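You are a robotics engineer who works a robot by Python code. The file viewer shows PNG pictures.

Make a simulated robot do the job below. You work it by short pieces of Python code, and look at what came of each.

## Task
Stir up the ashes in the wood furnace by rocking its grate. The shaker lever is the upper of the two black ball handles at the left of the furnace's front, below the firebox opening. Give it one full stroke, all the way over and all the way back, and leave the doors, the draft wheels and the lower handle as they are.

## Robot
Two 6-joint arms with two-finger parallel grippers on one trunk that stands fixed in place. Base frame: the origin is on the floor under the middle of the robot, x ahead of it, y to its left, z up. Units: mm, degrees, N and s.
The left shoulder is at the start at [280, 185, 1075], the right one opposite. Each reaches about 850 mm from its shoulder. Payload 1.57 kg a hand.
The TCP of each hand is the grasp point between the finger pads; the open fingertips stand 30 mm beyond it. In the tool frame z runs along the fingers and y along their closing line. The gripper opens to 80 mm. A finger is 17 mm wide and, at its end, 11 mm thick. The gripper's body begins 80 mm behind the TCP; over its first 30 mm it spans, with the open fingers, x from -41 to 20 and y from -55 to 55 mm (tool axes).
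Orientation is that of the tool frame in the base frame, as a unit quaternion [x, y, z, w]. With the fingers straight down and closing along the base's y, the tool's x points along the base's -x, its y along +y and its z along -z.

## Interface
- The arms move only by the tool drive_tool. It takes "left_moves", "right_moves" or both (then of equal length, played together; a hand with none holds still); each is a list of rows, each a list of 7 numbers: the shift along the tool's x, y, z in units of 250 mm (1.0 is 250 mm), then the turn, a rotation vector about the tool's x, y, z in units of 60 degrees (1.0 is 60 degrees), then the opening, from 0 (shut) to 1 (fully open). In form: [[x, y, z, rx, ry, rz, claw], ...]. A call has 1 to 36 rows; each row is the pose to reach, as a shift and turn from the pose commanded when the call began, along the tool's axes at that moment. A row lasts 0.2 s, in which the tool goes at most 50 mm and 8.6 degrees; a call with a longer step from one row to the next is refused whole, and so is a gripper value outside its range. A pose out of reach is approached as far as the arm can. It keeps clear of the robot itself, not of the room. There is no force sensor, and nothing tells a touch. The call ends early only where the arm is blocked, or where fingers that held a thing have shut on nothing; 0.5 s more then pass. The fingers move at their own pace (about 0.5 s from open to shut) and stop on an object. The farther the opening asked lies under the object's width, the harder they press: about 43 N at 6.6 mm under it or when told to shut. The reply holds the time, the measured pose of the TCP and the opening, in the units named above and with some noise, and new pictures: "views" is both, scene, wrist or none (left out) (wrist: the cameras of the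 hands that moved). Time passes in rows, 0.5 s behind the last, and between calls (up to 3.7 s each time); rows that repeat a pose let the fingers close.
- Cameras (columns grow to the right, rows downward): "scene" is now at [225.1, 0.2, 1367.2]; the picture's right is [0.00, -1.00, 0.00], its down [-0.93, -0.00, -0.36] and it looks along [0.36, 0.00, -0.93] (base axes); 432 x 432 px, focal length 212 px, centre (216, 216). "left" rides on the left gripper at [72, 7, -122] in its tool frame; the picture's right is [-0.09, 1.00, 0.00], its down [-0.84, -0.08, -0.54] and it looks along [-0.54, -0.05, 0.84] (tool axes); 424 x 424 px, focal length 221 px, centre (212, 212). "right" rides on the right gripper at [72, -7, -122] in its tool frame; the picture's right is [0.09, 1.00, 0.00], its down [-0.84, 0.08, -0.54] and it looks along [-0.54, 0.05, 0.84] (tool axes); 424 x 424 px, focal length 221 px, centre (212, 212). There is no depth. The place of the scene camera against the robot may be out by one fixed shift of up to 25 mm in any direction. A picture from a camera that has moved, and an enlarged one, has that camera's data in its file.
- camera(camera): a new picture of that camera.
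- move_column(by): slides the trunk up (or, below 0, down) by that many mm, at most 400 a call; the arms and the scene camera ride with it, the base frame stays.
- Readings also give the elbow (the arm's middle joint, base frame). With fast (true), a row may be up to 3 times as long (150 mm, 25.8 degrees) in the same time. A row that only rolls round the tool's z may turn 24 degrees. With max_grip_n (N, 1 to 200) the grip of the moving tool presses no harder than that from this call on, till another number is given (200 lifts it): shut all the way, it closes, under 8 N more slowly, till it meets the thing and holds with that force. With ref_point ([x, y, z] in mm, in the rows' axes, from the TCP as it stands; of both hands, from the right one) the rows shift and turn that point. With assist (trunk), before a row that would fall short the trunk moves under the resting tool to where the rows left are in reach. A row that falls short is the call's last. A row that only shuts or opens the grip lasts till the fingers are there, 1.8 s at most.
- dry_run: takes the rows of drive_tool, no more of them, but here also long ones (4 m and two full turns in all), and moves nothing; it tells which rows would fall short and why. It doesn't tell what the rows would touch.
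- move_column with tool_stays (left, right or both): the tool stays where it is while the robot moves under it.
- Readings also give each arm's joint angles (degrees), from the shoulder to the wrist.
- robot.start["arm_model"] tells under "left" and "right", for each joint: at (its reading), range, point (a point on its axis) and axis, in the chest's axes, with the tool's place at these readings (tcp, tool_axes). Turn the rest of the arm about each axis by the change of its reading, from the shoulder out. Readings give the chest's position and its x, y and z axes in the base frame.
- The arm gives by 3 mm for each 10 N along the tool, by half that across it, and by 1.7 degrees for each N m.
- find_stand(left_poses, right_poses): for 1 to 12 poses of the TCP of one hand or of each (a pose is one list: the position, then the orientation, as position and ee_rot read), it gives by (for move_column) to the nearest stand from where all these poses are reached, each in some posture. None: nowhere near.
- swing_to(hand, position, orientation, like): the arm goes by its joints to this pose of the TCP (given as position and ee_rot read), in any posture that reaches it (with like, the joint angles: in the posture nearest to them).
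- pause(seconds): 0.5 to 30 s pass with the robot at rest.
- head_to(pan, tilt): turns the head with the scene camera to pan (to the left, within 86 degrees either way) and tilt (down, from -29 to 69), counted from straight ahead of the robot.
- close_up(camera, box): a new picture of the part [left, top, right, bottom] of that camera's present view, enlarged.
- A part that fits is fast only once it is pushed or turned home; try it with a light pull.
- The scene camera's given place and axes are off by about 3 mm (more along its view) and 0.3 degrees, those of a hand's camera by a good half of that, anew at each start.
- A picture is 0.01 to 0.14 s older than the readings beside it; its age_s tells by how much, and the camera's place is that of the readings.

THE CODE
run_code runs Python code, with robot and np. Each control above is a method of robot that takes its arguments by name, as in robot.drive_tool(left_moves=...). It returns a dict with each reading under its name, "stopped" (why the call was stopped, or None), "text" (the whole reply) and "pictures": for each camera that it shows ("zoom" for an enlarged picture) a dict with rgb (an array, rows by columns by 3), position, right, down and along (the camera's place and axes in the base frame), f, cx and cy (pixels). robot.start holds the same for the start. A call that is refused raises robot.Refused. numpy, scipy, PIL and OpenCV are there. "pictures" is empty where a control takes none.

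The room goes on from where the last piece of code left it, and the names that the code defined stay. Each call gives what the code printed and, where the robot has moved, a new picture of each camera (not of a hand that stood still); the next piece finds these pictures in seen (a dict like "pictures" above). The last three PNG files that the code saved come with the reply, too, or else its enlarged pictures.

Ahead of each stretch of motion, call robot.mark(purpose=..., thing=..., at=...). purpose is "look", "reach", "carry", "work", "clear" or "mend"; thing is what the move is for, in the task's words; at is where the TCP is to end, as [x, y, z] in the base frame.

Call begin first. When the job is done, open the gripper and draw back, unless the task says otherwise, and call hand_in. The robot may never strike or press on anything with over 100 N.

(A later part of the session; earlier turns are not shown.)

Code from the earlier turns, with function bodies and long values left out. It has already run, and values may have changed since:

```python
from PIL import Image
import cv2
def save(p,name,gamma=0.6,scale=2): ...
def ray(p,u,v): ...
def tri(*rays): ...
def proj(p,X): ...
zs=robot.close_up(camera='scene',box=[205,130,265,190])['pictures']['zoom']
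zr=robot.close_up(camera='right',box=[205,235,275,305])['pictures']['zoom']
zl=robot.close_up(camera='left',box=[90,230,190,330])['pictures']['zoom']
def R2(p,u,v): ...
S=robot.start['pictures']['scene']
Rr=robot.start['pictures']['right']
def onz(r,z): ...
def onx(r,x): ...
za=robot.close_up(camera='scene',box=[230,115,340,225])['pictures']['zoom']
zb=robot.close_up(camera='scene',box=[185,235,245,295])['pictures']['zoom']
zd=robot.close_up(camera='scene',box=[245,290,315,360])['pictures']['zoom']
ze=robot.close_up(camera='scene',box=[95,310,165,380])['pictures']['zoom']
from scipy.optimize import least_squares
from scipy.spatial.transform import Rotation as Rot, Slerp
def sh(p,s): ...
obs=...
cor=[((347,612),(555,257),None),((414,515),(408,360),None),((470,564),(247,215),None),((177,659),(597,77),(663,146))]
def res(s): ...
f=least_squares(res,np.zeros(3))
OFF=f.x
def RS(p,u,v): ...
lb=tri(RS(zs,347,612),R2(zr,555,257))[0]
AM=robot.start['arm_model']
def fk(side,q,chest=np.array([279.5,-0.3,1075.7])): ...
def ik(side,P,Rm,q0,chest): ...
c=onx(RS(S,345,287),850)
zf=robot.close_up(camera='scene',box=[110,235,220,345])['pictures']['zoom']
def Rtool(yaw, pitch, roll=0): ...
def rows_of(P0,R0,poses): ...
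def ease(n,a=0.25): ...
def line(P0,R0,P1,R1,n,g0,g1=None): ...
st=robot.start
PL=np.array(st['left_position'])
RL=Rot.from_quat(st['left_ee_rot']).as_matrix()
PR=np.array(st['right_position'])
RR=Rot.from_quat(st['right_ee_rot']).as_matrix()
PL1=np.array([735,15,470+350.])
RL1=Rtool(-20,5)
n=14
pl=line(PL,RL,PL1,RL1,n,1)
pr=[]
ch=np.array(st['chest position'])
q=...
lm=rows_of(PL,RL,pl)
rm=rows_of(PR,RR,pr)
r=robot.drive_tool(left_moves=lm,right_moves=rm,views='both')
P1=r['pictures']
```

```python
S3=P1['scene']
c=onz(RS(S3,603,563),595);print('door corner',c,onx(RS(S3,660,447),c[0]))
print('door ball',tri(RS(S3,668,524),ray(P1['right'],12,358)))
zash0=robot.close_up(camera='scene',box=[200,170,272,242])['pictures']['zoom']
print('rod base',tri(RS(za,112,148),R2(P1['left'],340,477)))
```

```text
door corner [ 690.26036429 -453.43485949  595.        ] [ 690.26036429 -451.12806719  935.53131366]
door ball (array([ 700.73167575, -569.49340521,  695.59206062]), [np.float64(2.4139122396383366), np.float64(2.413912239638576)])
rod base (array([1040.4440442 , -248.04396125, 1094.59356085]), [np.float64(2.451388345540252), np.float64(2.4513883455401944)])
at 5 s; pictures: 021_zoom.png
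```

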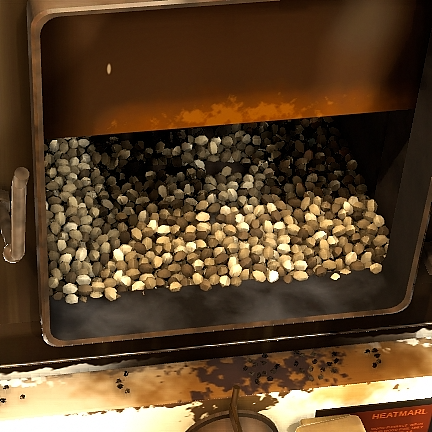

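```python
r=robot.move_column(by=-340);print(r['text'])
S4=robot.camera(camera='scene')['pictures']['scene']
L4=robot.camera(camera='left')['pictures']['left']
u,v=proj(sh(S4,OFF),[950,-90,440]);print(u,v)
z4=robot.close_up(camera='scene',box=[u-36,v-36,u+36,v+36])['pictures']['zoom'];save(z4,'a.png',0.6)
u,v=proj(L4,[950,-90,460]);print(u,v)
v=max(v,80)
zl4=robot.close_up(camera='left',box=[u-80,v-80,u+80,v+80])['pictures']['zoom'];save(zl4,'b.png',0.6)
```

```text
time_s: 9.3
left_position: [734.1, 15.6, 481.0]
left_ee_rot: [0.127, 0.726, -0.117, 0.665]
left_gripper_width: 79.8
left_joint angles: [-20.8, 75.1, 0.0, 125.0, 0.9, -104.9, 0.4]
left_elbow: [587.1, 64.7, 784.6]
right_position: [430.0, -335.3, 375.8]
right_ee_rot: [0.0, 1.0, 0.0, 0.0]
right_gripper_width: 79.8
right_joint angles: [44.8, 57.5, 0.0, 146.1, 0.0, -23.6, -44.8]
right_elbow: [491.1, -397.5, 883.3]
trunk travel left (down, up): [-330.0, 660.0]
chest position: [279.8, 1.4, 736.0]
chest axes: [[1.0, 0.0, -0.0001], [0.0, 1.0, 0.0001], [0.0001, -0.0001, 1.0]]
head pan, tilt: [-8.1, 42.0]
207.85552188053285 216.27756107441408
195.41795960578 127.36012259424781
at 9 s; pictures: scene, right, left, a.png, b.png
```

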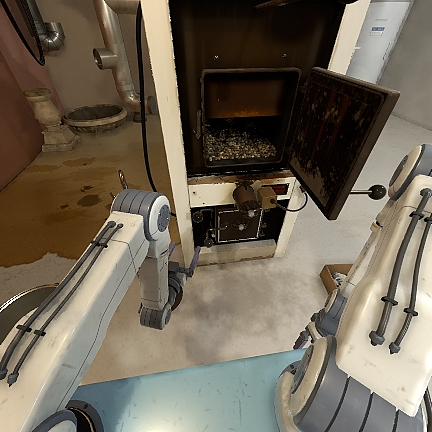

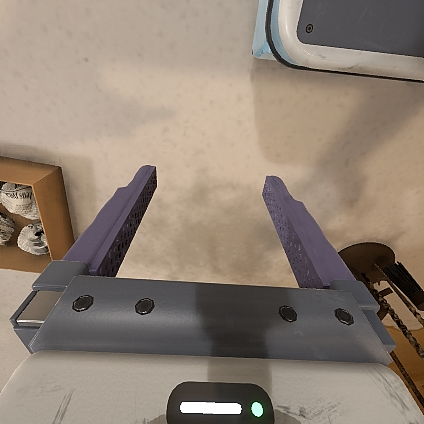

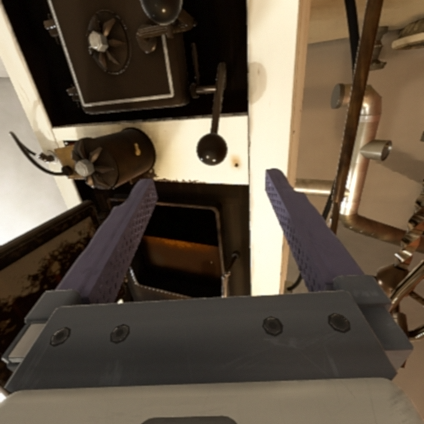

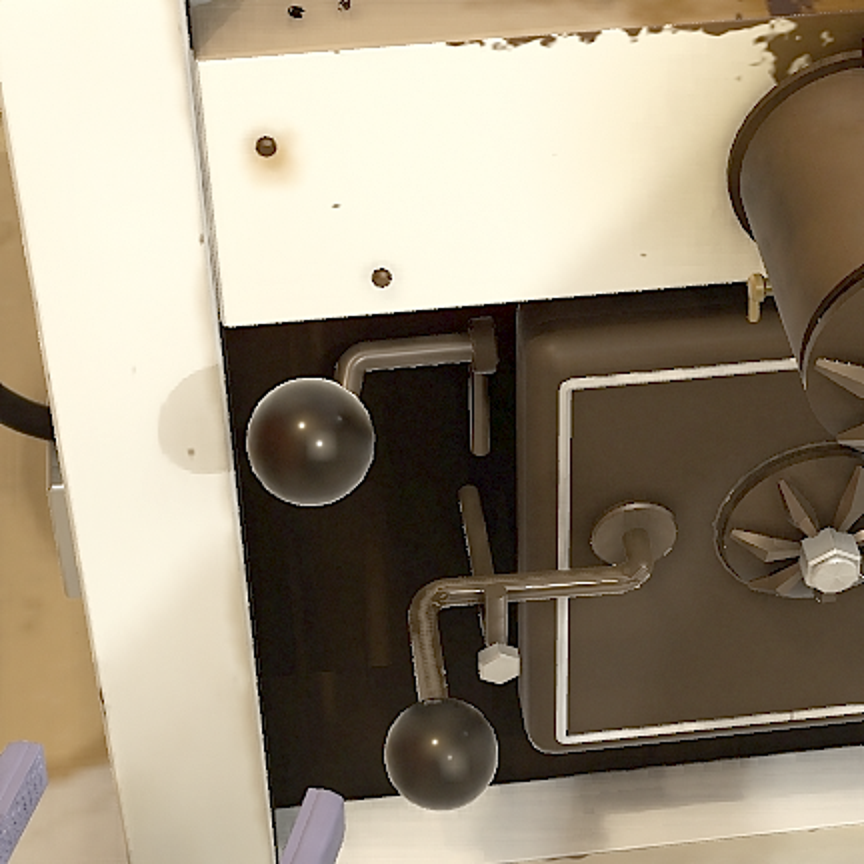

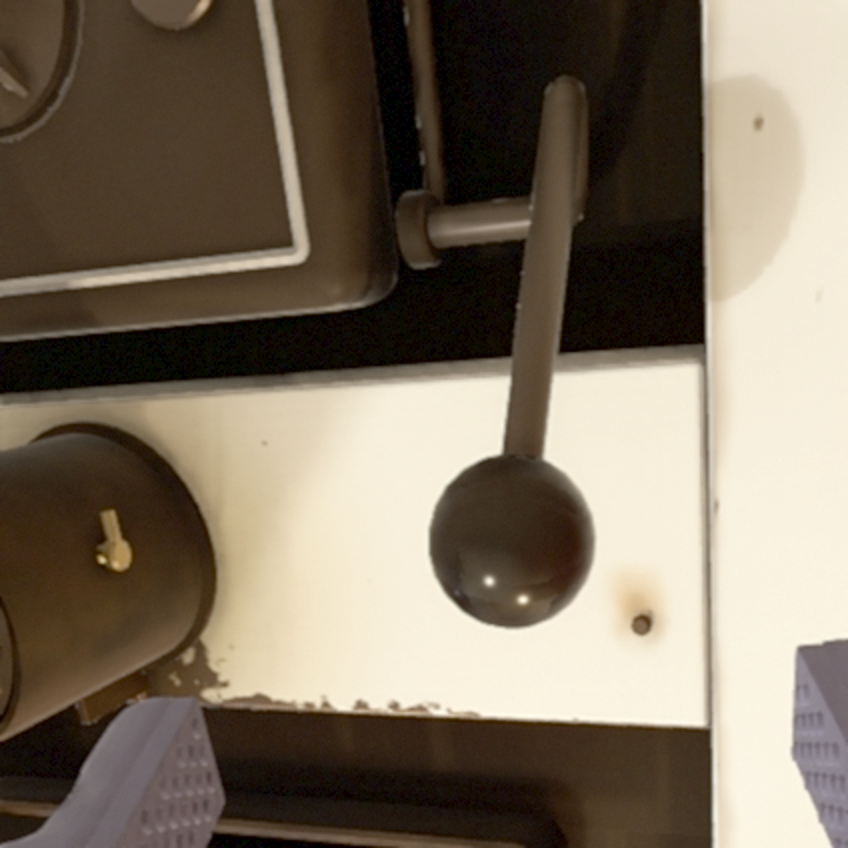

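```python
B,e=tri(RS(z4,310,442),R2(zl4,512,541),RS(zs,258,343),RS(zb,240,454));print('ball',B,e)
for p,d,o in ((z4,127,OFF),(zl4,165,0),(zs,124,OFF)): print('diam',d/2/p['f']*((B-p['position']-o)@p['along']))
H,e=tri(RS(z4,483,346),R2(zl4,419,229),RS(zs,441,190));print('hub',H,e)
print('shaft bend',tri(RS(z4,353,357),R2(zl4,562,215),RS(zs,306,192)))
print('link end',tri(RS(z4,481,450),RS(zs,426,278)))
print('panel low corner',tri(RS(z4,225,327),R2(zl4,702,361),RS(zs,182,169)))
print('panel top corner',tri(RS(z4,198,61),R2(zl4,708,726)))
print('rivet',tri(RS(z4,266,146),R2(zl4,642,624),RS(zs,245,9)))
LB,e=tri(RS(z4,441,754),RS(zs,347,612),R2(zr,555,257),ray(L4,161,3));print('lower ball',LB,e)
print('lower bend',tri(RS(z4,424,597),RS(zs,349,445),R2(zr,505,475)))
def ony(r,y):
    o,d=r;return o+d*(y-o[1])/d[1]
for y in (-45,-50,-55,-60,-65): print('knee',ony(R2(zl4,566,95),y))
zl5=robot.close_up(camera='left',box=[165,35,245,115])['pictures']['zoom'];save(zl5,'a.png',0.45)
zl6=robot.close_up(camera='left',box=[110,0,270,160])['pictures']['zoom'];save(zl6,'b.png',0.45)
z5=robot.close_up(camera='scene',box=[188,200,224,236])['pictures']['zoom'];save(z5,'c.png',0.45)
```

```text
ball [901.89653678 -45.49307362 483.75173154] [np.float64(0.8732158882586011), np.float64(1.1347808606561824), np.float64(1.2087413285056694), np.float64(1.1027403881716527)]
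diam 42.69737603098997
diam 42.44102884776618
diam 43.039919142192815
hub [1032.51281412 -120.05672472  408.15647206] [np.float64(1.040686370973809), np.float64(1.6770479948743895), np.float64(0.7665294813799437)]
shaft bend (array([1031.2928709 ,  -68.24518996,  408.96812682]), [np.float64(1.1712030233478146), np.float64(1.8550425015426248), np.float64(0.7308671123514979)])
link end (array([1047.25025748, -119.54222005,  338.99559606]), [np.float64(0.3449383991818737), np.float64(0.34493839918190067)])
panel low corner (array([1004.89968731,  -19.21465734,  452.5889676 ]), [np.float64(0.21000902213289127), np.float64(0.07594596440222086), np.float64(0.2796407047694872)])
panel top corner (array([1003.38106664,  -18.89613576,  571.84381443]), [np.float64(0.3699214331799834), np.float64(0.36992143317997905)])
rivet (array([1002.40909633,  -40.39435074,  535.03352517]), [np.float64(0.5875349794760223), np.float64(0.4469250436480196), np.float64(0.2885310973891374)])
lower ball [893.91330918 -85.82782617 325.85447311] [np.float64(1.6933094428739437), np.float64(2.1939392251738665), np.float64(3.4077675893592865), np.float64(1.1806400377660051)]
lower bend (array([972.55089843, -86.84411269, 328.59686823]), [np.float64(2.051234739362328), np.float64(0.9981080592894898), np.float64(2.704854690083404)])
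knee [964.15381287 -45.         383.02111923]
knee [979.8460497  -50.         381.39898754]
knee [995.53828653 -55.         379.77685586]
knee [1011.23052336  -60.          378.15472417]
knee [1026.92276018  -65.          376.53259249]
at 9 s; pictures: a.png, b.png, c.png
```

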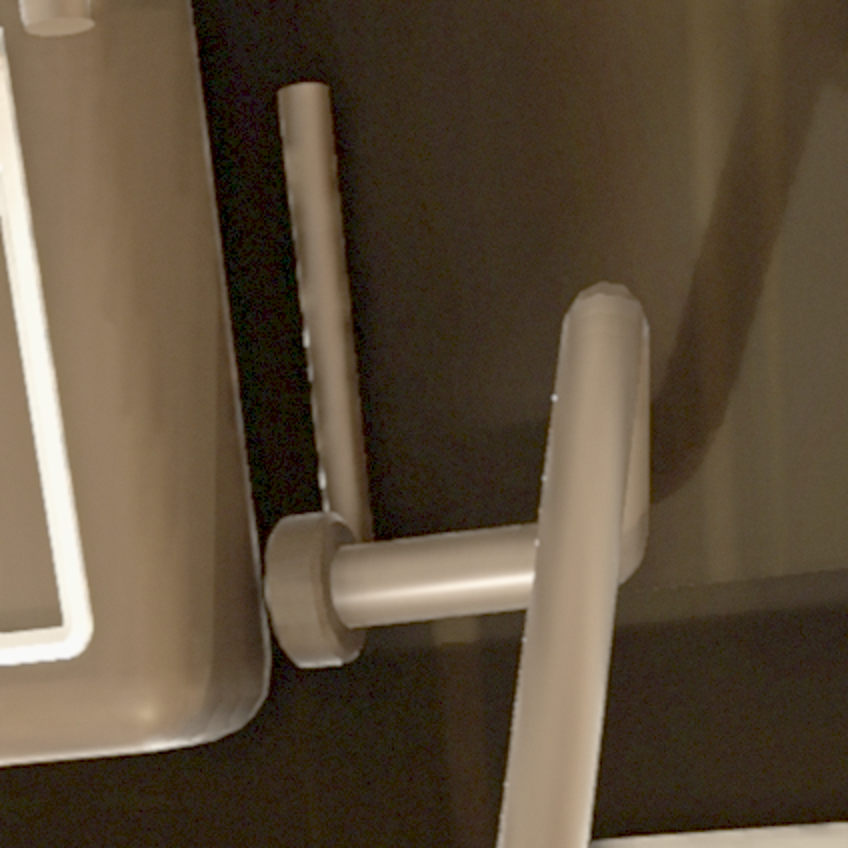

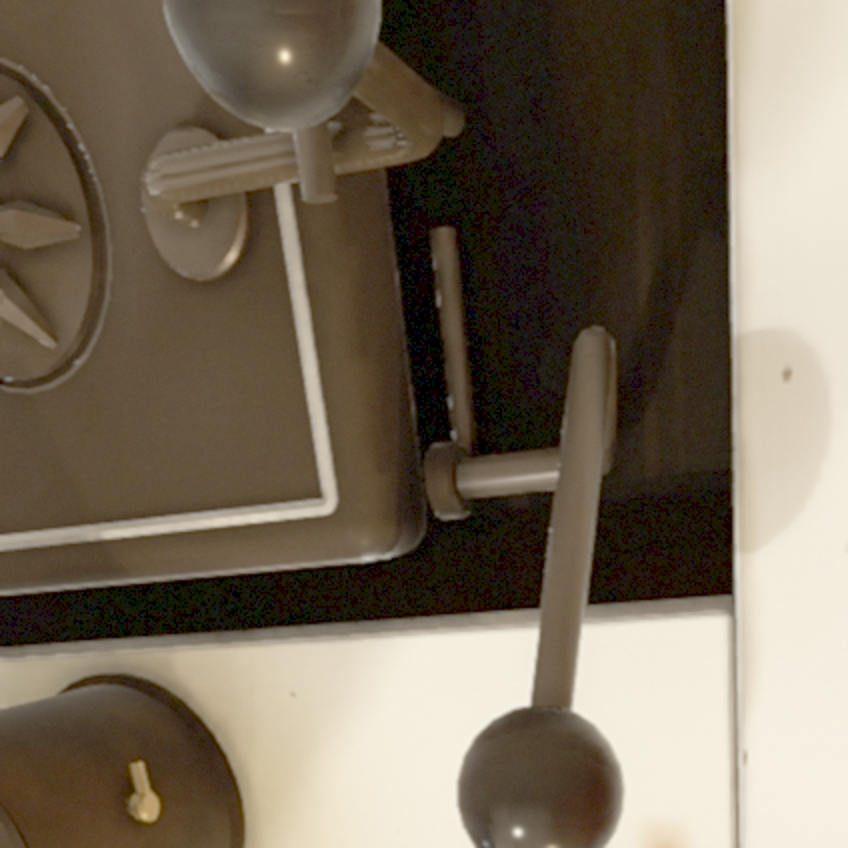

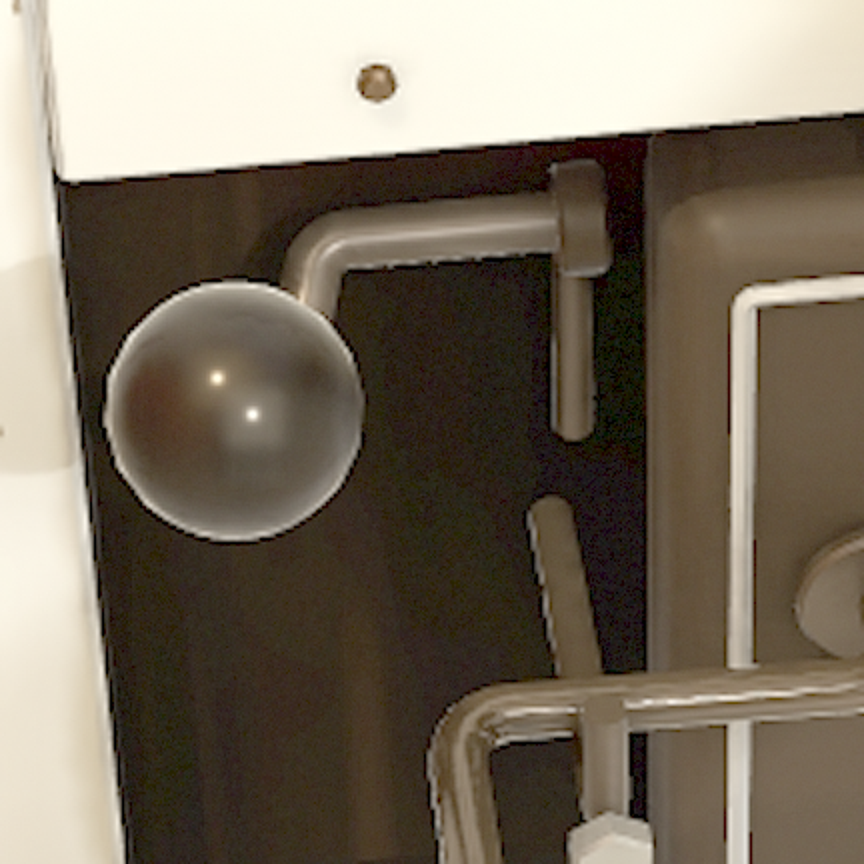

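```python
PLc=PL1+np.array([0,0,-340.]);RLc=RL1
RG=Rtool(0,20)
c1=B-RG[:,2]*95
n=10
sl=Slerp([0,1],Rot.from_matrix([RLc,RG]))
pl=[((1-s)**2*PLc+2*s*(1-s)*c1+s*s*B,sl(min(1,s*1.25)).as_matrix(),1) for s in ease(n,0.35)]
q=r['left_joint angles'];ch=np.array(r['chest position'])
for P,R,g in pl:
    q,e=ik('left',P,R,q,ch);print(P.round(),q.round(),round(e,1),(R.T@(B-P)).round())
lm=rows_of(PLc,RLc,pl)
t=robot.dry_run(left_moves=lm)['text'];print(t)
if 'every row' in t:
    robot.mark(purpose='reach',thing='shaker lever (upper black ball handle)',at=[float(x) for x in B.round()])
    r=robot.drive_tool(left_moves=lm,views='both');print(r['text'])
    PLc,RLc=B.copy(),RG
    L5=r['pictures']['left'];save(L5,'a.png',0.6);print(proj(L5,B)*2)
```

```text
[738.  12. 482.] [ -22.   74.    0.  124.    2. -103.    1.] 0.0 [-19.  -0. 172.]
[749.   5. 486.] [-24.  72.   0. 123.   6. -99.   2.] 0.0 [-17.  -1. 160.]
[766.  -7. 492.] [-26.  69.   0. 121.  11. -91.   2.] 0.0 [-13.  -2. 141.]
[790. -20. 497.] [-29.  67.   0. 116.  17. -81.   2.] 0.0 [-10.  -3. 115.]
[816. -30. 499.] [-30.  65.   0. 110.  23. -71.  -1.] 0.0 [-7. -4. 89.]
[842. -38. 498.] [-31.  65.   0. 103.  30. -62.  -6.] 0.0 [-4. -3. 62.]
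[867. -43. 494.] [-31.  66.   0.  95.  37. -55. -12.] 0.0 [-2. -2. 36.]
[886. -45. 489.] [-30.  68.   0.  90.  37. -52. -14.] 0.0 [-0. -0. 16.]
[898. -45. 485.] [-30.  70.   0.  87.  37. -50. -15.] 0.0 [-0. -0.  4.]
[902. -45. 484.] [-29.  70.   0.  86.  37. -50. -15.] 0.0 [0. 0. 0.]
every row is in reach
time_s: 11.7
left_position: [901.3, -43.6, 483.4]
left_ee_rot: [0.001, 0.819, -0.001, 0.573]
left_gripper_width: 79.8
left_joint angles: [-29.0, 70.1, 0.0, 86.6, 36.3, -50.2, -14.4]
left_elbow: [561.6, 31.9, 816.7]
right_position: [430.3, -335.1, 376.3]
right_ee_rot: [0.0, 1.0, 0.0, 0.0]
right_gripper_width: 79.8
right_joint angles: [44.8, 57.7, 0.0, 146.0, 0.0, -23.7, -44.8]
right_elbow: [488.8, -390.8, 880.3]
left joints allow a turn about the tool's z of: [150.0, -180.0]
trunk travel left (down, up): [-330.0, 660.0]
chest position: [279.8, 1.3, 736.2]
chest axes: [[1.0, 0.0, -0.0001], [0.0, 1.0, 0.0001], [0.0001, -0.0001, 1.0]]
head pan, tilt: [-8.1, 42.0]
[421.76674287 408.85992771]
at 12 s; pictures: scene, left, a.png
```

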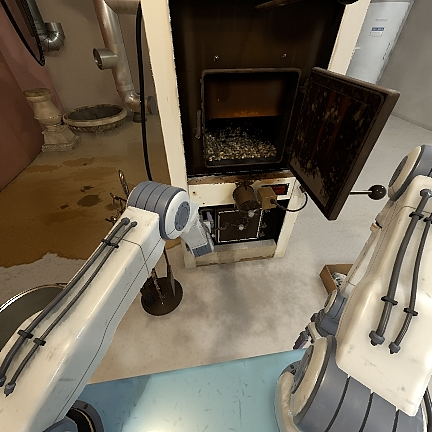

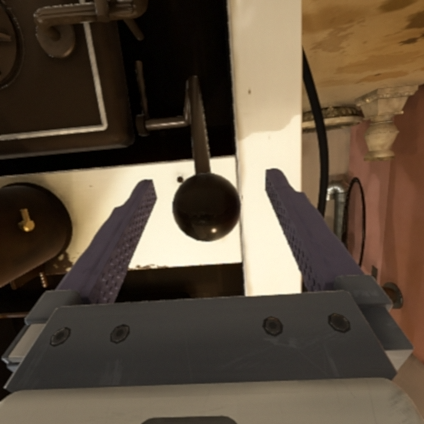

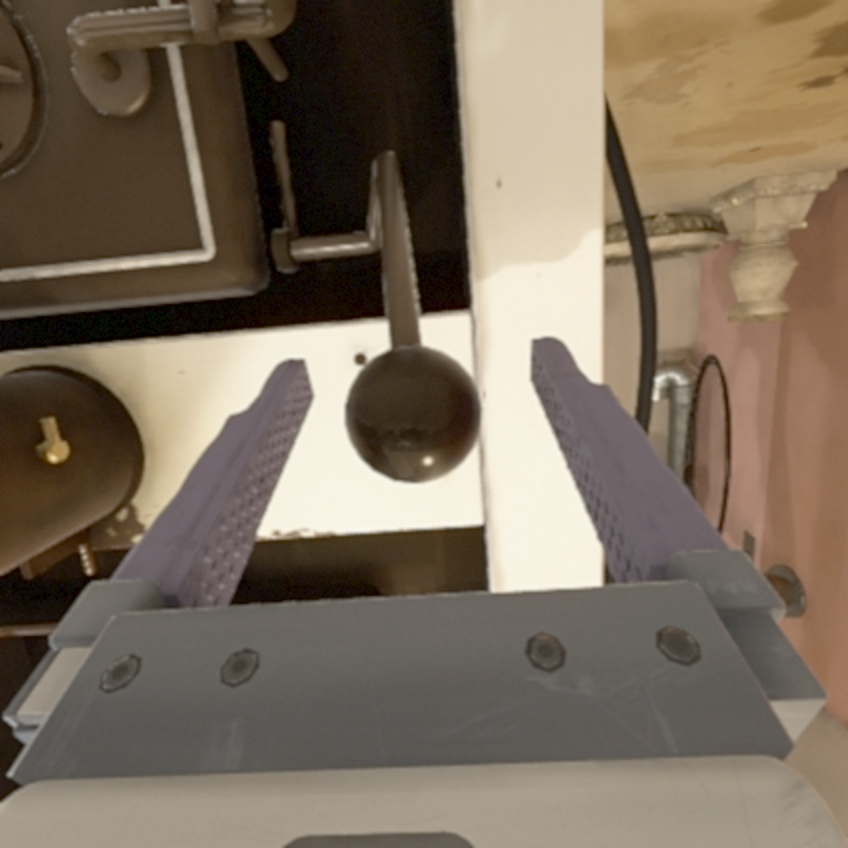

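```python
def cam_avg(name,box=None,n=8):
    ps=[(robot.close_up(camera=name,box=box)['pictures']['zoom'] if box else robot.camera(camera=name)['pictures'][name]) for _ in range(n)]
    p=dict(ps[-1])
    for k in ('position','right','down','along'): p[k]=np.mean([x[k] for x in ps],0)
    p['rgb']=np.mean([x['rgb'] for x in ps],0).astype(np.uint8)
    p['sd']=np.std([x['position'] for x in ps],0)
    return p
BOX=[100,40,320,260]
G0=cam_avg('left',BOX);save(G0,'a.png',0.55);print(G0['position'],G0['sd'],L5['position'])
for nm,X in (('B',B),('H',H),('panel',[1004.9,-19.2,452.6])): print(nm,proj(G0,X)*2)
```

```text
[762.5 -37.8 457.5] [0.00000000e+00 7.10542736e-15 0.00000000e+00] [762.5 -37.8 457.5]
B [427.49689479 633.82766559]
H [175.47729652 325.03140267]
panel [527.41906068 444.29229994]
at 12 s; pictures: a.png
```

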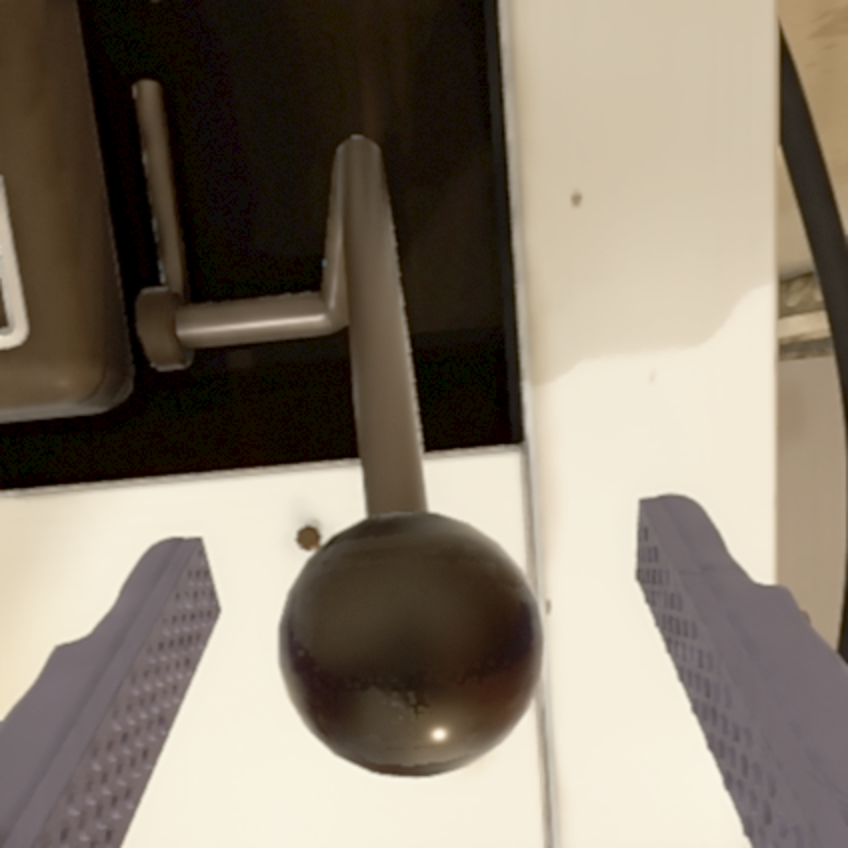

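```python
B2,e=tri(R2(G0,411,643),R2(G0,411,643),R2(zl4,512,541),RS(z4,310,442),RS(zs,258,343));print('ball',B2,np.round(e,1))
print('ball left only',tri(R2(G0,411,643),R2(zl4,512,541)))
d=np.linalg.norm(B2-G0['position']);print('diam',2*d*np.sin(np.arctan(263/4/G0['f'])))
H2,e=tri(R2(G0,165,328),RS(z4,483,346),R2(zl4,419,229),RS(zs,441,190));print('hub',H2,np.round(e,1))
print('knee',tri(R2(G0,358,158),R2(zl4,566,95)))
print('bend',tri(R2(G0,338,313),RS(z4,353,357)))
Pm=np.array(r['left_position']);Rm=Rot.from_quat(r['left_ee_rot']).as_matrix()
print('ball in tool',Rm.T@(B2-Pm))
for X in ([8.5,40,30],[-8.5,40,30],[8.5,-40,30],[-8.5,-40,30],[0,0,0]): print(X,proj(G0,Pm+Rm@np.array(X))*2)
```

```text
ball [902.03432272 -46.79622569 484.56058078] [1.7 1.7 1.  2.2 1.1]
ball left only (array([907.47841298, -48.83836809, 485.46264314]), [np.float64(0.7194097868753473), np.float64(0.7194097868754226)])
diam 43.38837721231086
hub [1031.86237723 -120.70946176  408.60330962] [2.3 1.8 1.2 1.4]
knee (array([1002.36299685,  -57.56104405,  378.70409626]), [np.float64(0.5108151916569144), np.float64(0.5108151916569613)])
bend (array([1030.903339  ,  -68.90956848,  409.79404407]), [np.float64(1.6840367633457933), np.float64(1.6840367633457918)])
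ball in tool [-1.34354134 -3.19473821  0.30096632]
[8.5, 40, 30] [646.04006421 493.94549104]
[-8.5, 40, 30] [642.30583464 574.9337138 ]
[8.5, -40, 30] [225.98595717 530.37435446]
[-8.5, -40, 30] [244.60270404 607.59272352]
[0, 0, 0] [438.55879475 631.5301342 ]
at 12 s; pictures: none, as the robot has not moved
```

```python
HUB=np.array([1032.2,-46.3,408.4]);B0=np.array([902.0,-46.3,484.2])
def arc(a,k=1.0):
    # a>0: ball goes down and toward the robot
    Ry=Rot.from_euler('y',-a,degrees=True).as_matrix()
    return HUB+Ry@(B0-HUB),Rot.from_euler('y',-a*k,degrees=True).as_matrix()@RG
def polar(P):
    d=np.array(P)-HUB;d0=B0-HUB
    return round(float(np.degrees(np.arctan2(d0[2],-d0[0])-np.arctan2(d[2],-d[0]))),2),round(float(np.hypot(d[0],d[2])),1),round(float(P[1]),1)
def go(poses,**kw):
    global PLc,RLc,r
    r=robot.drive_tool(left_moves=rows_of(PLc,RLc,poses),**kw)
    PLc,RLc=poses[-1][0].copy(),poses[-1][1]
    Rm=Rot.from_quat(r['left_ee_rot']).as_matrix()
    print('stopped',r['stopped'],'cmd',polar(PLc),'meas',polar(r['left_position']),r['left_position'],'w',r['left_gripper_width'],'rot err',np.degrees(Rot.from_matrix(Rm@RLc.T).as_rotvec()).round(2))
    return r
print(arc(2.5)[0],arc(45)[0])
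robot.mark(purpose='reach',thing='shaker lever (upper black ball handle)',at=[902,-46,484])
go([(*arc(0),0)],max_grip_n=32,views='none')
G1=cam_avg('left',BOX,1);save(G1,'a.png',0.55)
if 36<r['left_gripper_width']<47:
    robot.mark(purpose='work',thing='shaker lever: rock it all the way over',at=[float(x) for x in arc(35)[0].round()])
    go([(*arc(1.2),0),(*arc(2.5),0)],views='none')
    G2=cam_avg('left',BOX,1);save(G2,'b.png',0.55)
```

```text
[898.81757199 -46.3        478.44861096] [886.53600308 -46.3        369.9333911 ]
stopped None cmd (0.0, 150.7, -46.3) meas (0.47, 151.0, -44.3) [901.1, -44.3, 483.3] w 42.6 rot err [ 0.04  0.2  -0.25]
stopped None cmd (2.5, 150.7, -46.3) meas (2.2, 151.2, -43.9) [898.7, -43.9, 479.4] w 42.6 rot err [ 0.04 -0.25 -0.25]
at 15 s; pictures: scene, left, a.png, b.png
```

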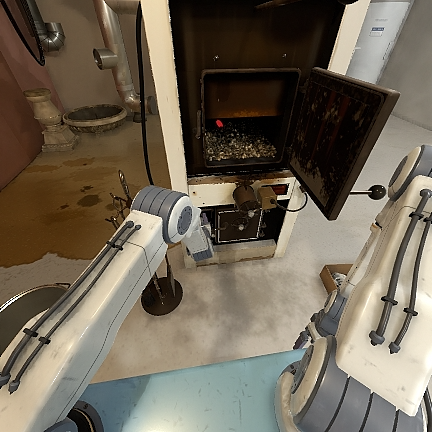

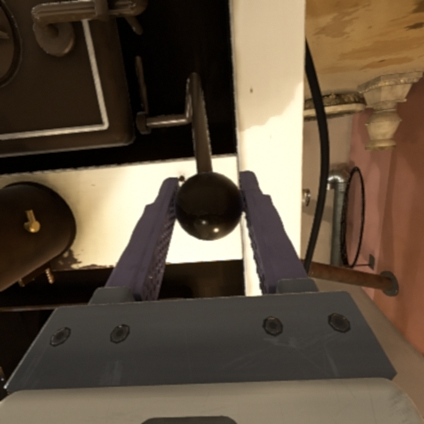

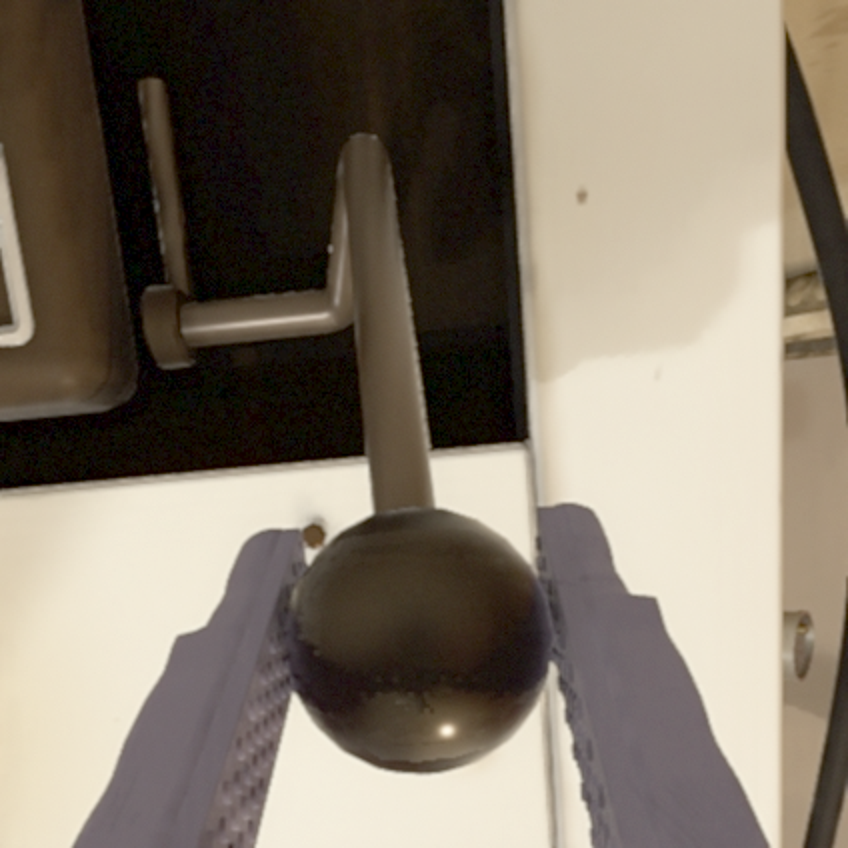

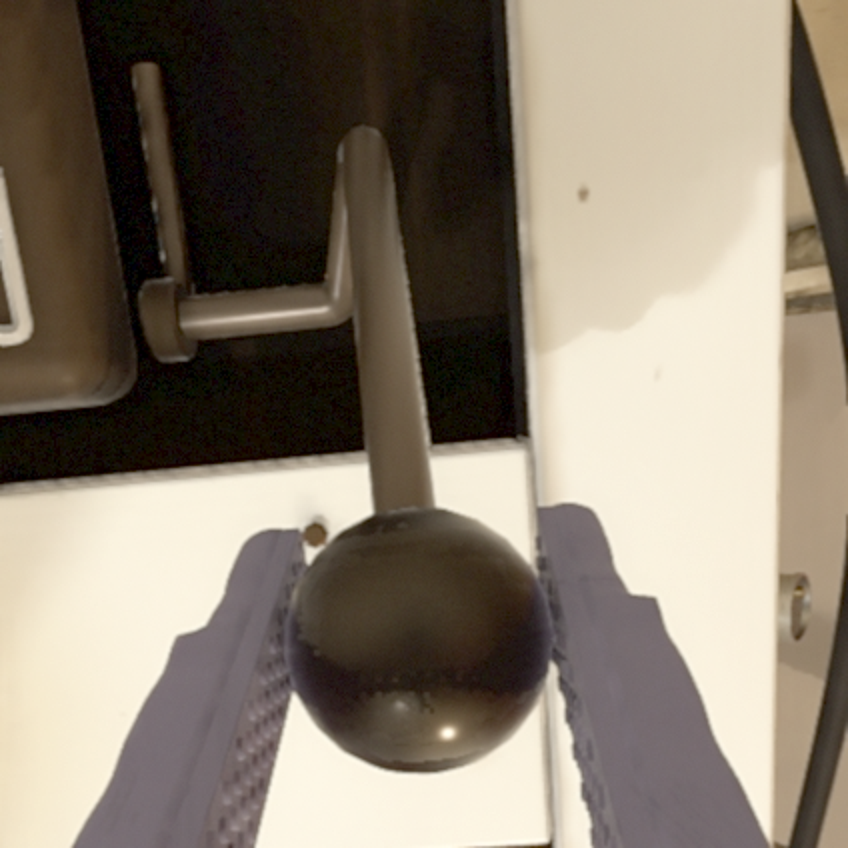

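```python
FB=[195,95,285,185]
F1=cam_avg('scene',FB,1);save(F1,'a.png',0.7)
a=S4['rgb'][95:185,195:285];Image.fromarray(((a/255)**0.7*255).astype(np.uint8)).resize((864,864),Image.BICUBIC).save('b.png')
```

```text
at 16 s; pictures: a.png, b.png
```

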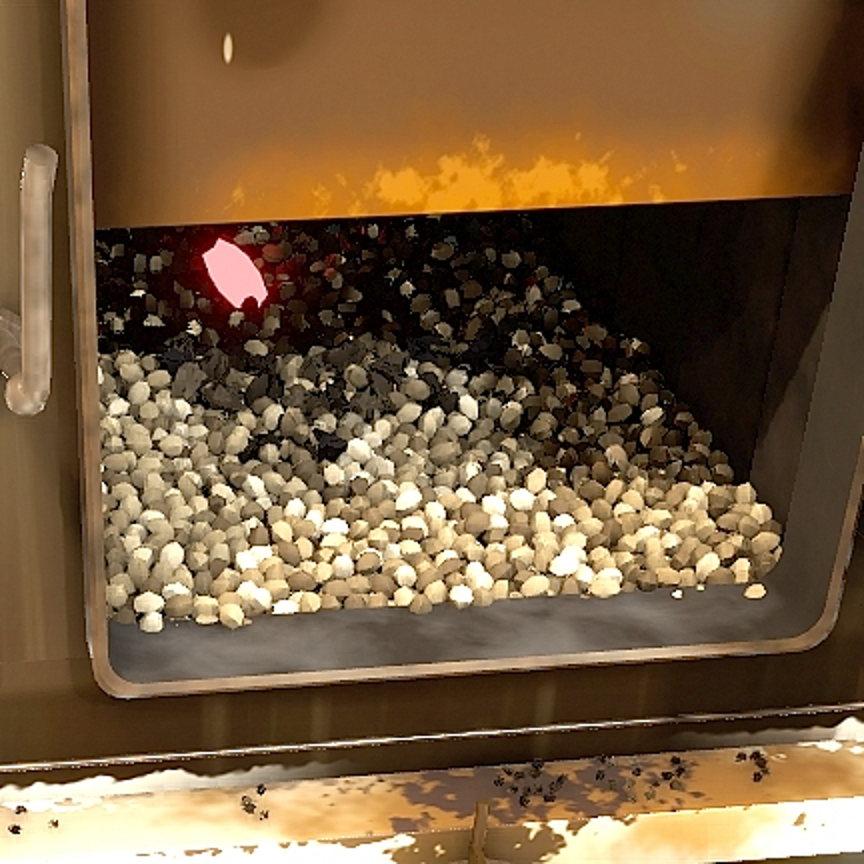

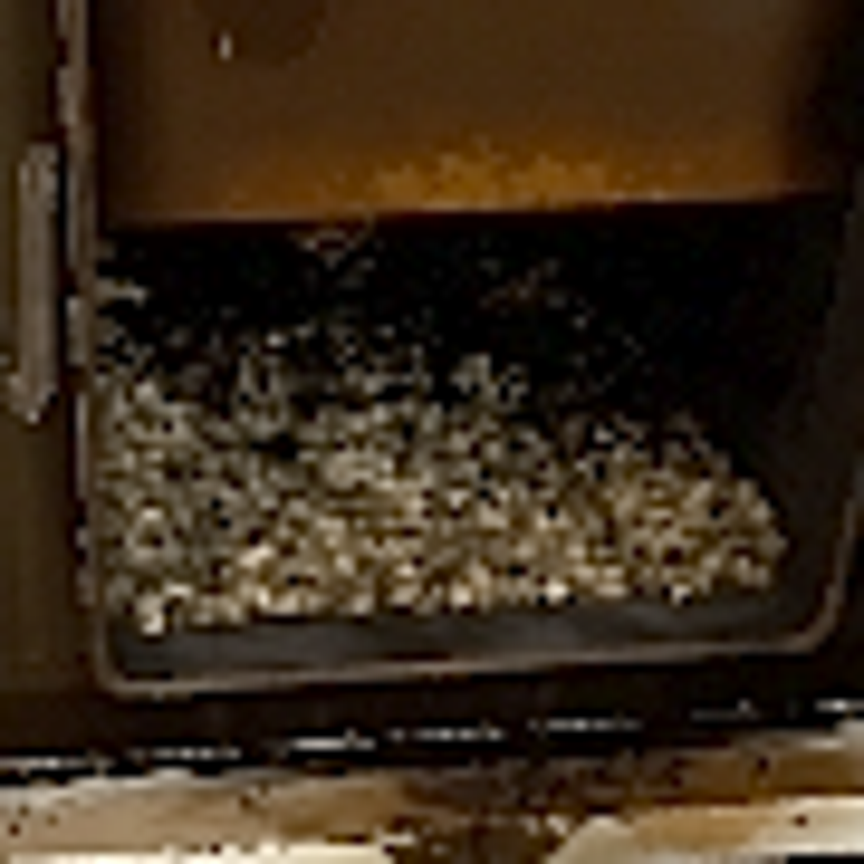

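```python
A=2.5
def to_angle(a,n):
    global A
    go([(*arc(A+(a-A)*s),0) for s in (ease(n,0.3) if n>2 else np.arange(1,n+1)/n)],views='none');A=a
    return a-polar(r['left_position'])[0]
lags=[]
for a,n in [(6,1),(16,4),(18.5,1),(21,1),(23.5,1),(26,1)]:
    lag=to_angle(a,n);lags.append(lag)
    if r['stopped'] or lag>1.4 or r['left_gripper_width']<41 or abs(polar(r['left_position'])[1]-150.7)>4: break
print(np.round(lags,2))
G3=cam_avg('left',BOX,1);save(G3,'a.png',0.55)
```

```text
stopped None cmd (6.0, 150.7, -46.3) meas (5.3, 151.3, -44.2) [895.0, -44.2, 472.1] w 42.6 rot err [-0.02  0.22 -0.16]
stopped None cmd (16.0, 150.7, -46.3) meas (15.63, 151.8, -43.2) [885.3, -43.2, 446.6] w 42.6 rot err [-0.08 -0.19 -0.08]
stopped None cmd (18.5, 150.7, -46.3) meas (17.62, 151.4, -44.7) [884.4, -44.7, 441.4] w 42.6 rot err [-0.   -0.2  -0.32]
stopped None cmd (21.0, 150.7, -46.3) meas (20.35, 151.2, -44.7) [883.2, -44.7, 434.3] w 42.6 rot err [ 0.   -0.13  0.  ]
stopped None cmd (23.5, 150.7, -46.3) meas (22.54, 152.1, -44.4) [881.5, -44.4, 428.7] w 42.6 rot err [-0.07 -0.23 -0.25]
stopped None cmd (26.0, 150.7, -46.3) meas (25.5, 151.2, -44.2) [881.5, -44.2, 420.8] w 42.6 rot err [-0.08 -0.16 -0.09]
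[0.7  0.37 0.88 0.65 0.96 0.5 ]
at 21 s; pictures: scene, left, a.png
```

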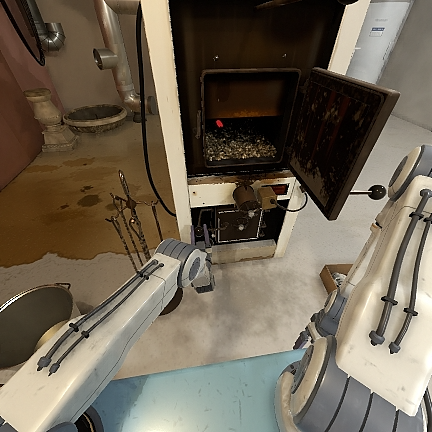

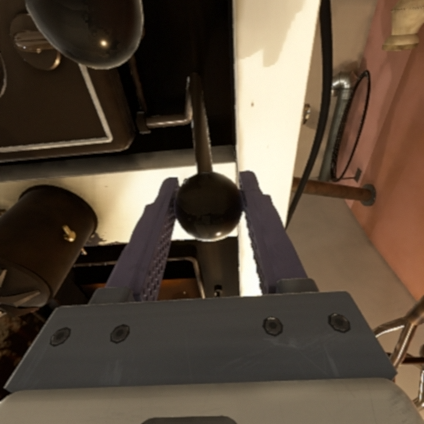

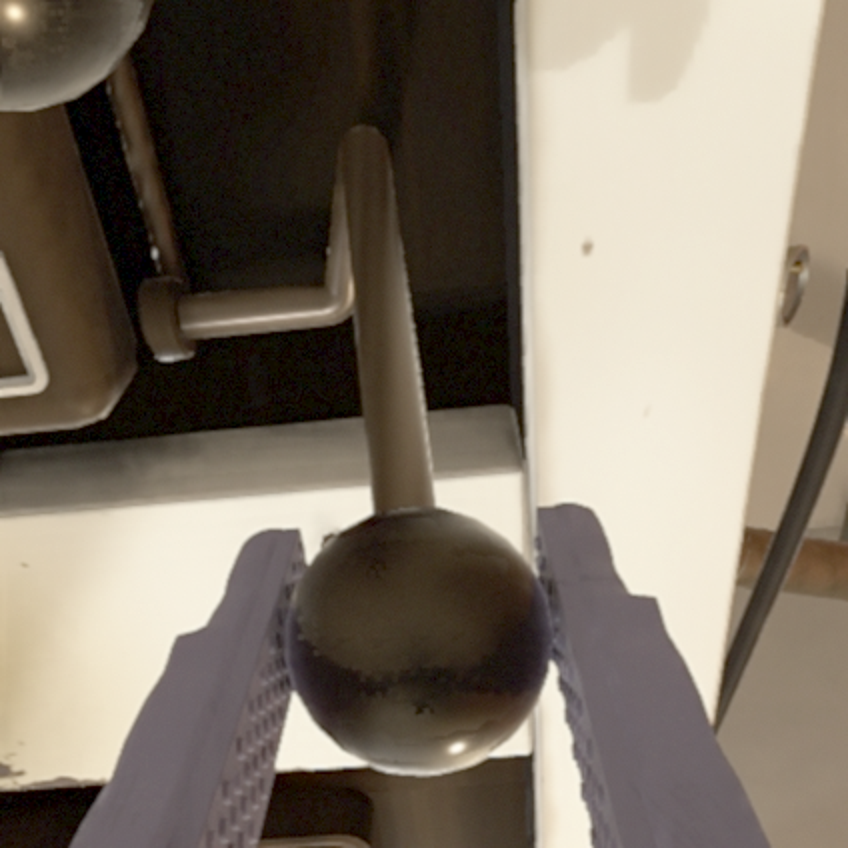

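```python
def gray(p): return cv2.cvtColor(((p['rgb']/255)**0.55*255).astype(np.uint8),cv2.COLOR_RGB2GRAY)
def shift(p,ref,box):
    x0,y0,x1,y1=[int(b/2) for b in box];m=25
    T=gray(ref)[y0:y1,x0:x1];I=gray(p)[y0-m:y1+m,x0-m:x1+m]
    c=cv2.matchTemplate(I,T,cv2.TM_CCOEFF_NORMED);_,mx,_,l=cv2.minMaxLoc(c)
    return (l[0]-m)*2,(l[1]-m)*2,round(mx,2)
print(r['left_joint angles'])
print(robot.dry_run(left_moves=rows_of(PLc,RLc,[(*arc(a),0) for a in (31,36,41,46,50)]))['text'])
for a in (28.5,31,33.5,36,38.5,41):
    lag=to_angle(a,1);lags.append(lag)
    G=cam_avg('left',BOX,1);s1=shift(G,G3,(135,270,360,365));s2=shift(G,G3,(340,720,510,790));print(round(lag,2),s1,s2)
    if r['stopped'] or lag>1.4 or r['left_gripper_width']<41 or abs(s1[1])>7 or abs(s2[1])>7: break
save(G,'a.png',0.55)
```

```text
[-31.2, 96.2, 0.0, 66.7, 31.2, -81.6, -8.7]
left hand would fall short: row 3, 4, 5 (row 3: the arm would meet the robot's body; short by 9.0 mm and 3.0 degrees; the last pose is in reach with the trunk moved by -200.0 mm; with assist the robot looks for a place from which the rows are in reach)
stopped None cmd (28.5, 150.7, -46.3) meas (27.55, 151.0, -44.7) [881.4, -44.7, 415.4] w 42.6 rot err [ 0.  -0.1  0. ]
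0.95 (0, -2, 0.98) (0, 0, 0.76)
stopped None cmd (31.0, 150.7, -46.3) meas (30.02, 150.3, -42.4) [881.9, -42.4, 408.9] w 42.6 rot err [ 0.   -0.28  0.  ]
0.98 (0, 0, 0.98) (2, -2, 0.71)
stopped None cmd (33.5, 150.7, -46.3) meas (32.35, 152.2, -44.1) [880.1, -44.1, 402.7] w 42.6 rot err [-0.07 -0.15 -0.09]
1.15 (0, 0, 0.98) (4, -2, 0.7)
stopped None cmd (36.0, 150.7, -46.3) meas (35.12, 150.7, -44.4) [882.1, -44.4, 395.5] w 42.6 rot err [ 0.02 -0.1  -0.16]
0.88 (0, 0, 0.83) (4, -2, 0.66)
stopped None cmd (38.5, 150.7, -46.3) meas (37.14, 150.0, -44.8) [883.3, -44.8, 390.3] w 42.6 rot err [-0.09  0.27  0.07]
1.36 (-2, 2, 0.81) (2, -2, 0.7)
stopped None cmd (41.0, 150.7, -46.3) meas (37.18, 150.0, -44.8) [883.3, -44.8, 390.2] w 42.6 rot err [-0.09  2.77  0.06]
3.82 (-2, 2, 0.82) (2, -2, 0.71)
at 30 s; pictures: scene, left, a.png
```

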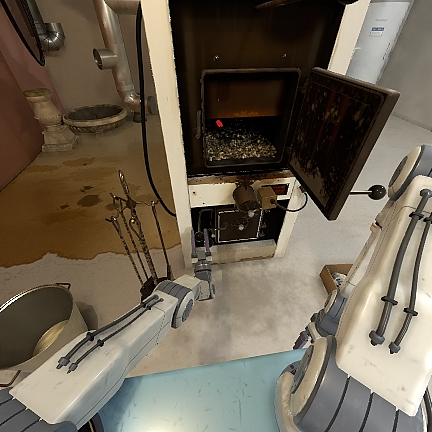

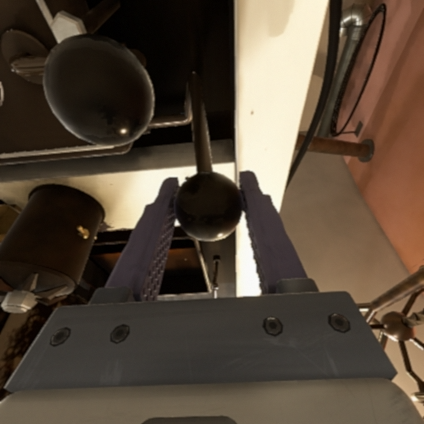

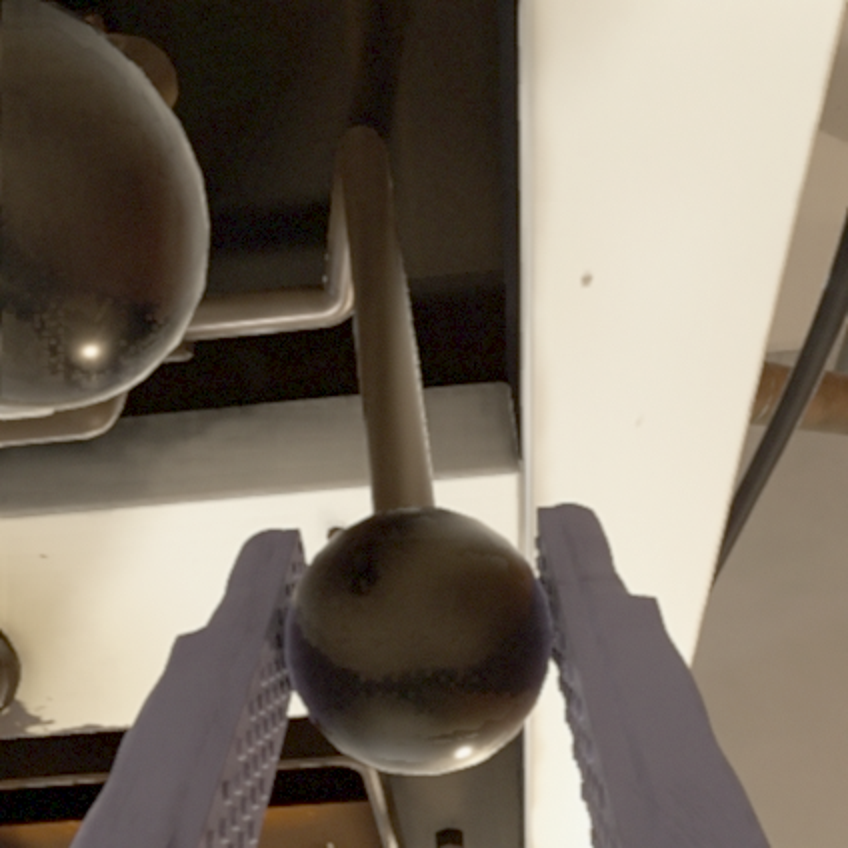

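```python
print(r['text'])
Pc,Rc=arc(38.1)
def arc2(a):
    return arc(a)[0],Rtool(0,20-38.1+0.9*(a-38.1)) if a>38.1 else arc(a)[1]
print(robot.dry_run(left_moves=rows_of(Pc,Rc,[(*arc2(a),0) for a in (38.1,40.5,43,45.5,48,50)]))['text'])
print(robot.dry_run(left_moves=[[0,0,0,0,0,0,0]])['text'])
print(robot.dry_run(left_moves=rows_of(Pc,Rc,[(*arc(41),0)]))['text'])
print(robot.dry_run(left_moves=rows_of(Pc,Rc,[(*arc(44),0)]))['text'])
```

```text
time_s: 29.6
left_position: [883.3, -44.8, 390.2]
left_ee_rot: [-0.001, 0.586, 0.0, 0.81]
left_gripper_width: 42.6
left_joint angles: [-30.5, 116.9, 0.0, 33.5, 29.2, -82.4, -14.6]
left_elbow: [517.1, 44.0, 557.0]
left hand out of reach, approached as far as the arm can: row 1 (row 1: the arm is stretched; short by 6.0 mm and 3.0 degrees)
right_position: [430.3, -335.1, 376.3]
right_ee_rot: [0.0, 1.0, 0.0, 0.0]
right_gripper_width: 79.8
right_joint angles: [44.8, 57.7, 0.0, 146.0, 0.0, -23.7, -44.8]
right_elbow: [492.4, -391.8, 881.6]
left joints allow a turn about the tool's z of: [150.0, -180.0]
trunk travel left (down, up): [-330.0, 660.0]
chest position: [279.7, 1.3, 736.3]
chest axes: [[1.0, 0.0, 0.0001], [0.0, 1.0, 0.0001], [-0.0001, -0.0001, 1.0]]
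head pan, tilt: [-8.1, 42.0]
every row is in reach
every row is in reach
left hand would fall short: row 1 (row 1: the arm is stretched; short by 7.0 mm and 3.0 degrees; the last pose is in reach with the trunk moved by -100.0 mm; with assist the robot looks for a place from which the rows are in reach)
left hand would fall short: row 1 (row 1: the arm is stretched; short by 15.0 mm and 6.0 degrees; the last pose is in reach with the trunk moved by -100.0 mm; with assist the robot looks for a place from which the rows are in reach)
at 34 s; pictures: scene
```

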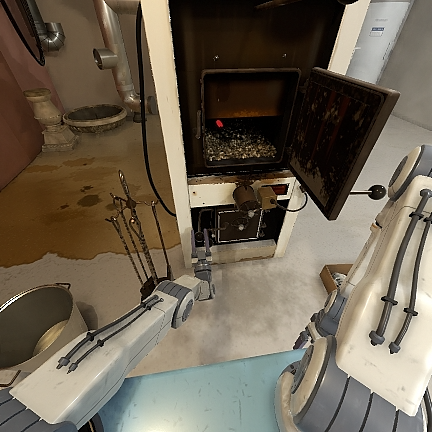

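```python
PLc,RLc=arc(38.1);A=38.1
robot.mark(purpose='work',thing='shaker lever: rock it all the way over',at=[float(x) for x in arc(43)[0].round()])
for a in (40.6,43.1,45.6):
    go([(*arc2(a),0)],views='none');A=a
    lag=a-polar(r['left_position'])[0];lags.append(lag)
    G=cam_avg('left',BOX,1);s2=shift(G,G3,(340,720,510,790));print(round(lag,2),s2,'reach' in r['text'])
    if r['stopped'] or lag>1.7 or r['left_gripper_width']<41 or abs(s2[1])>9 or 'reach' in r['text']: break
save(G,'a.png',0.55)
LV=[175,195,247,267]
Z=cam_avg('scene',LV,1);save(Z,'b.png',0.6)
```

```text
stopped None cmd (40.6, 150.7, -46.3) meas (39.34, 150.5, -44.1) [883.6, -44.1, 384.5] w 42.6 rot err [-0.16  0.   -0.02]
1.26 (4, -2, 0.69) False
stopped None cmd (43.1, 150.7, -46.3) meas (41.94, 150.5, -43.5) [884.8, -43.5, 377.8] w 42.6 rot err [-0.07 -0.21 -0.09]
1.16 (4, 4, 0.86) False
stopped None cmd (45.6, 150.7, -46.3) meas (43.92, 150.2, -44.7) [886.3, -44.7, 372.8] w 42.6 rot err [-0.15 -0.1  -0.18]
1.68 (16, 28, 0.55) False
at 37 s; pictures: scene, left, a.png, b.png
```

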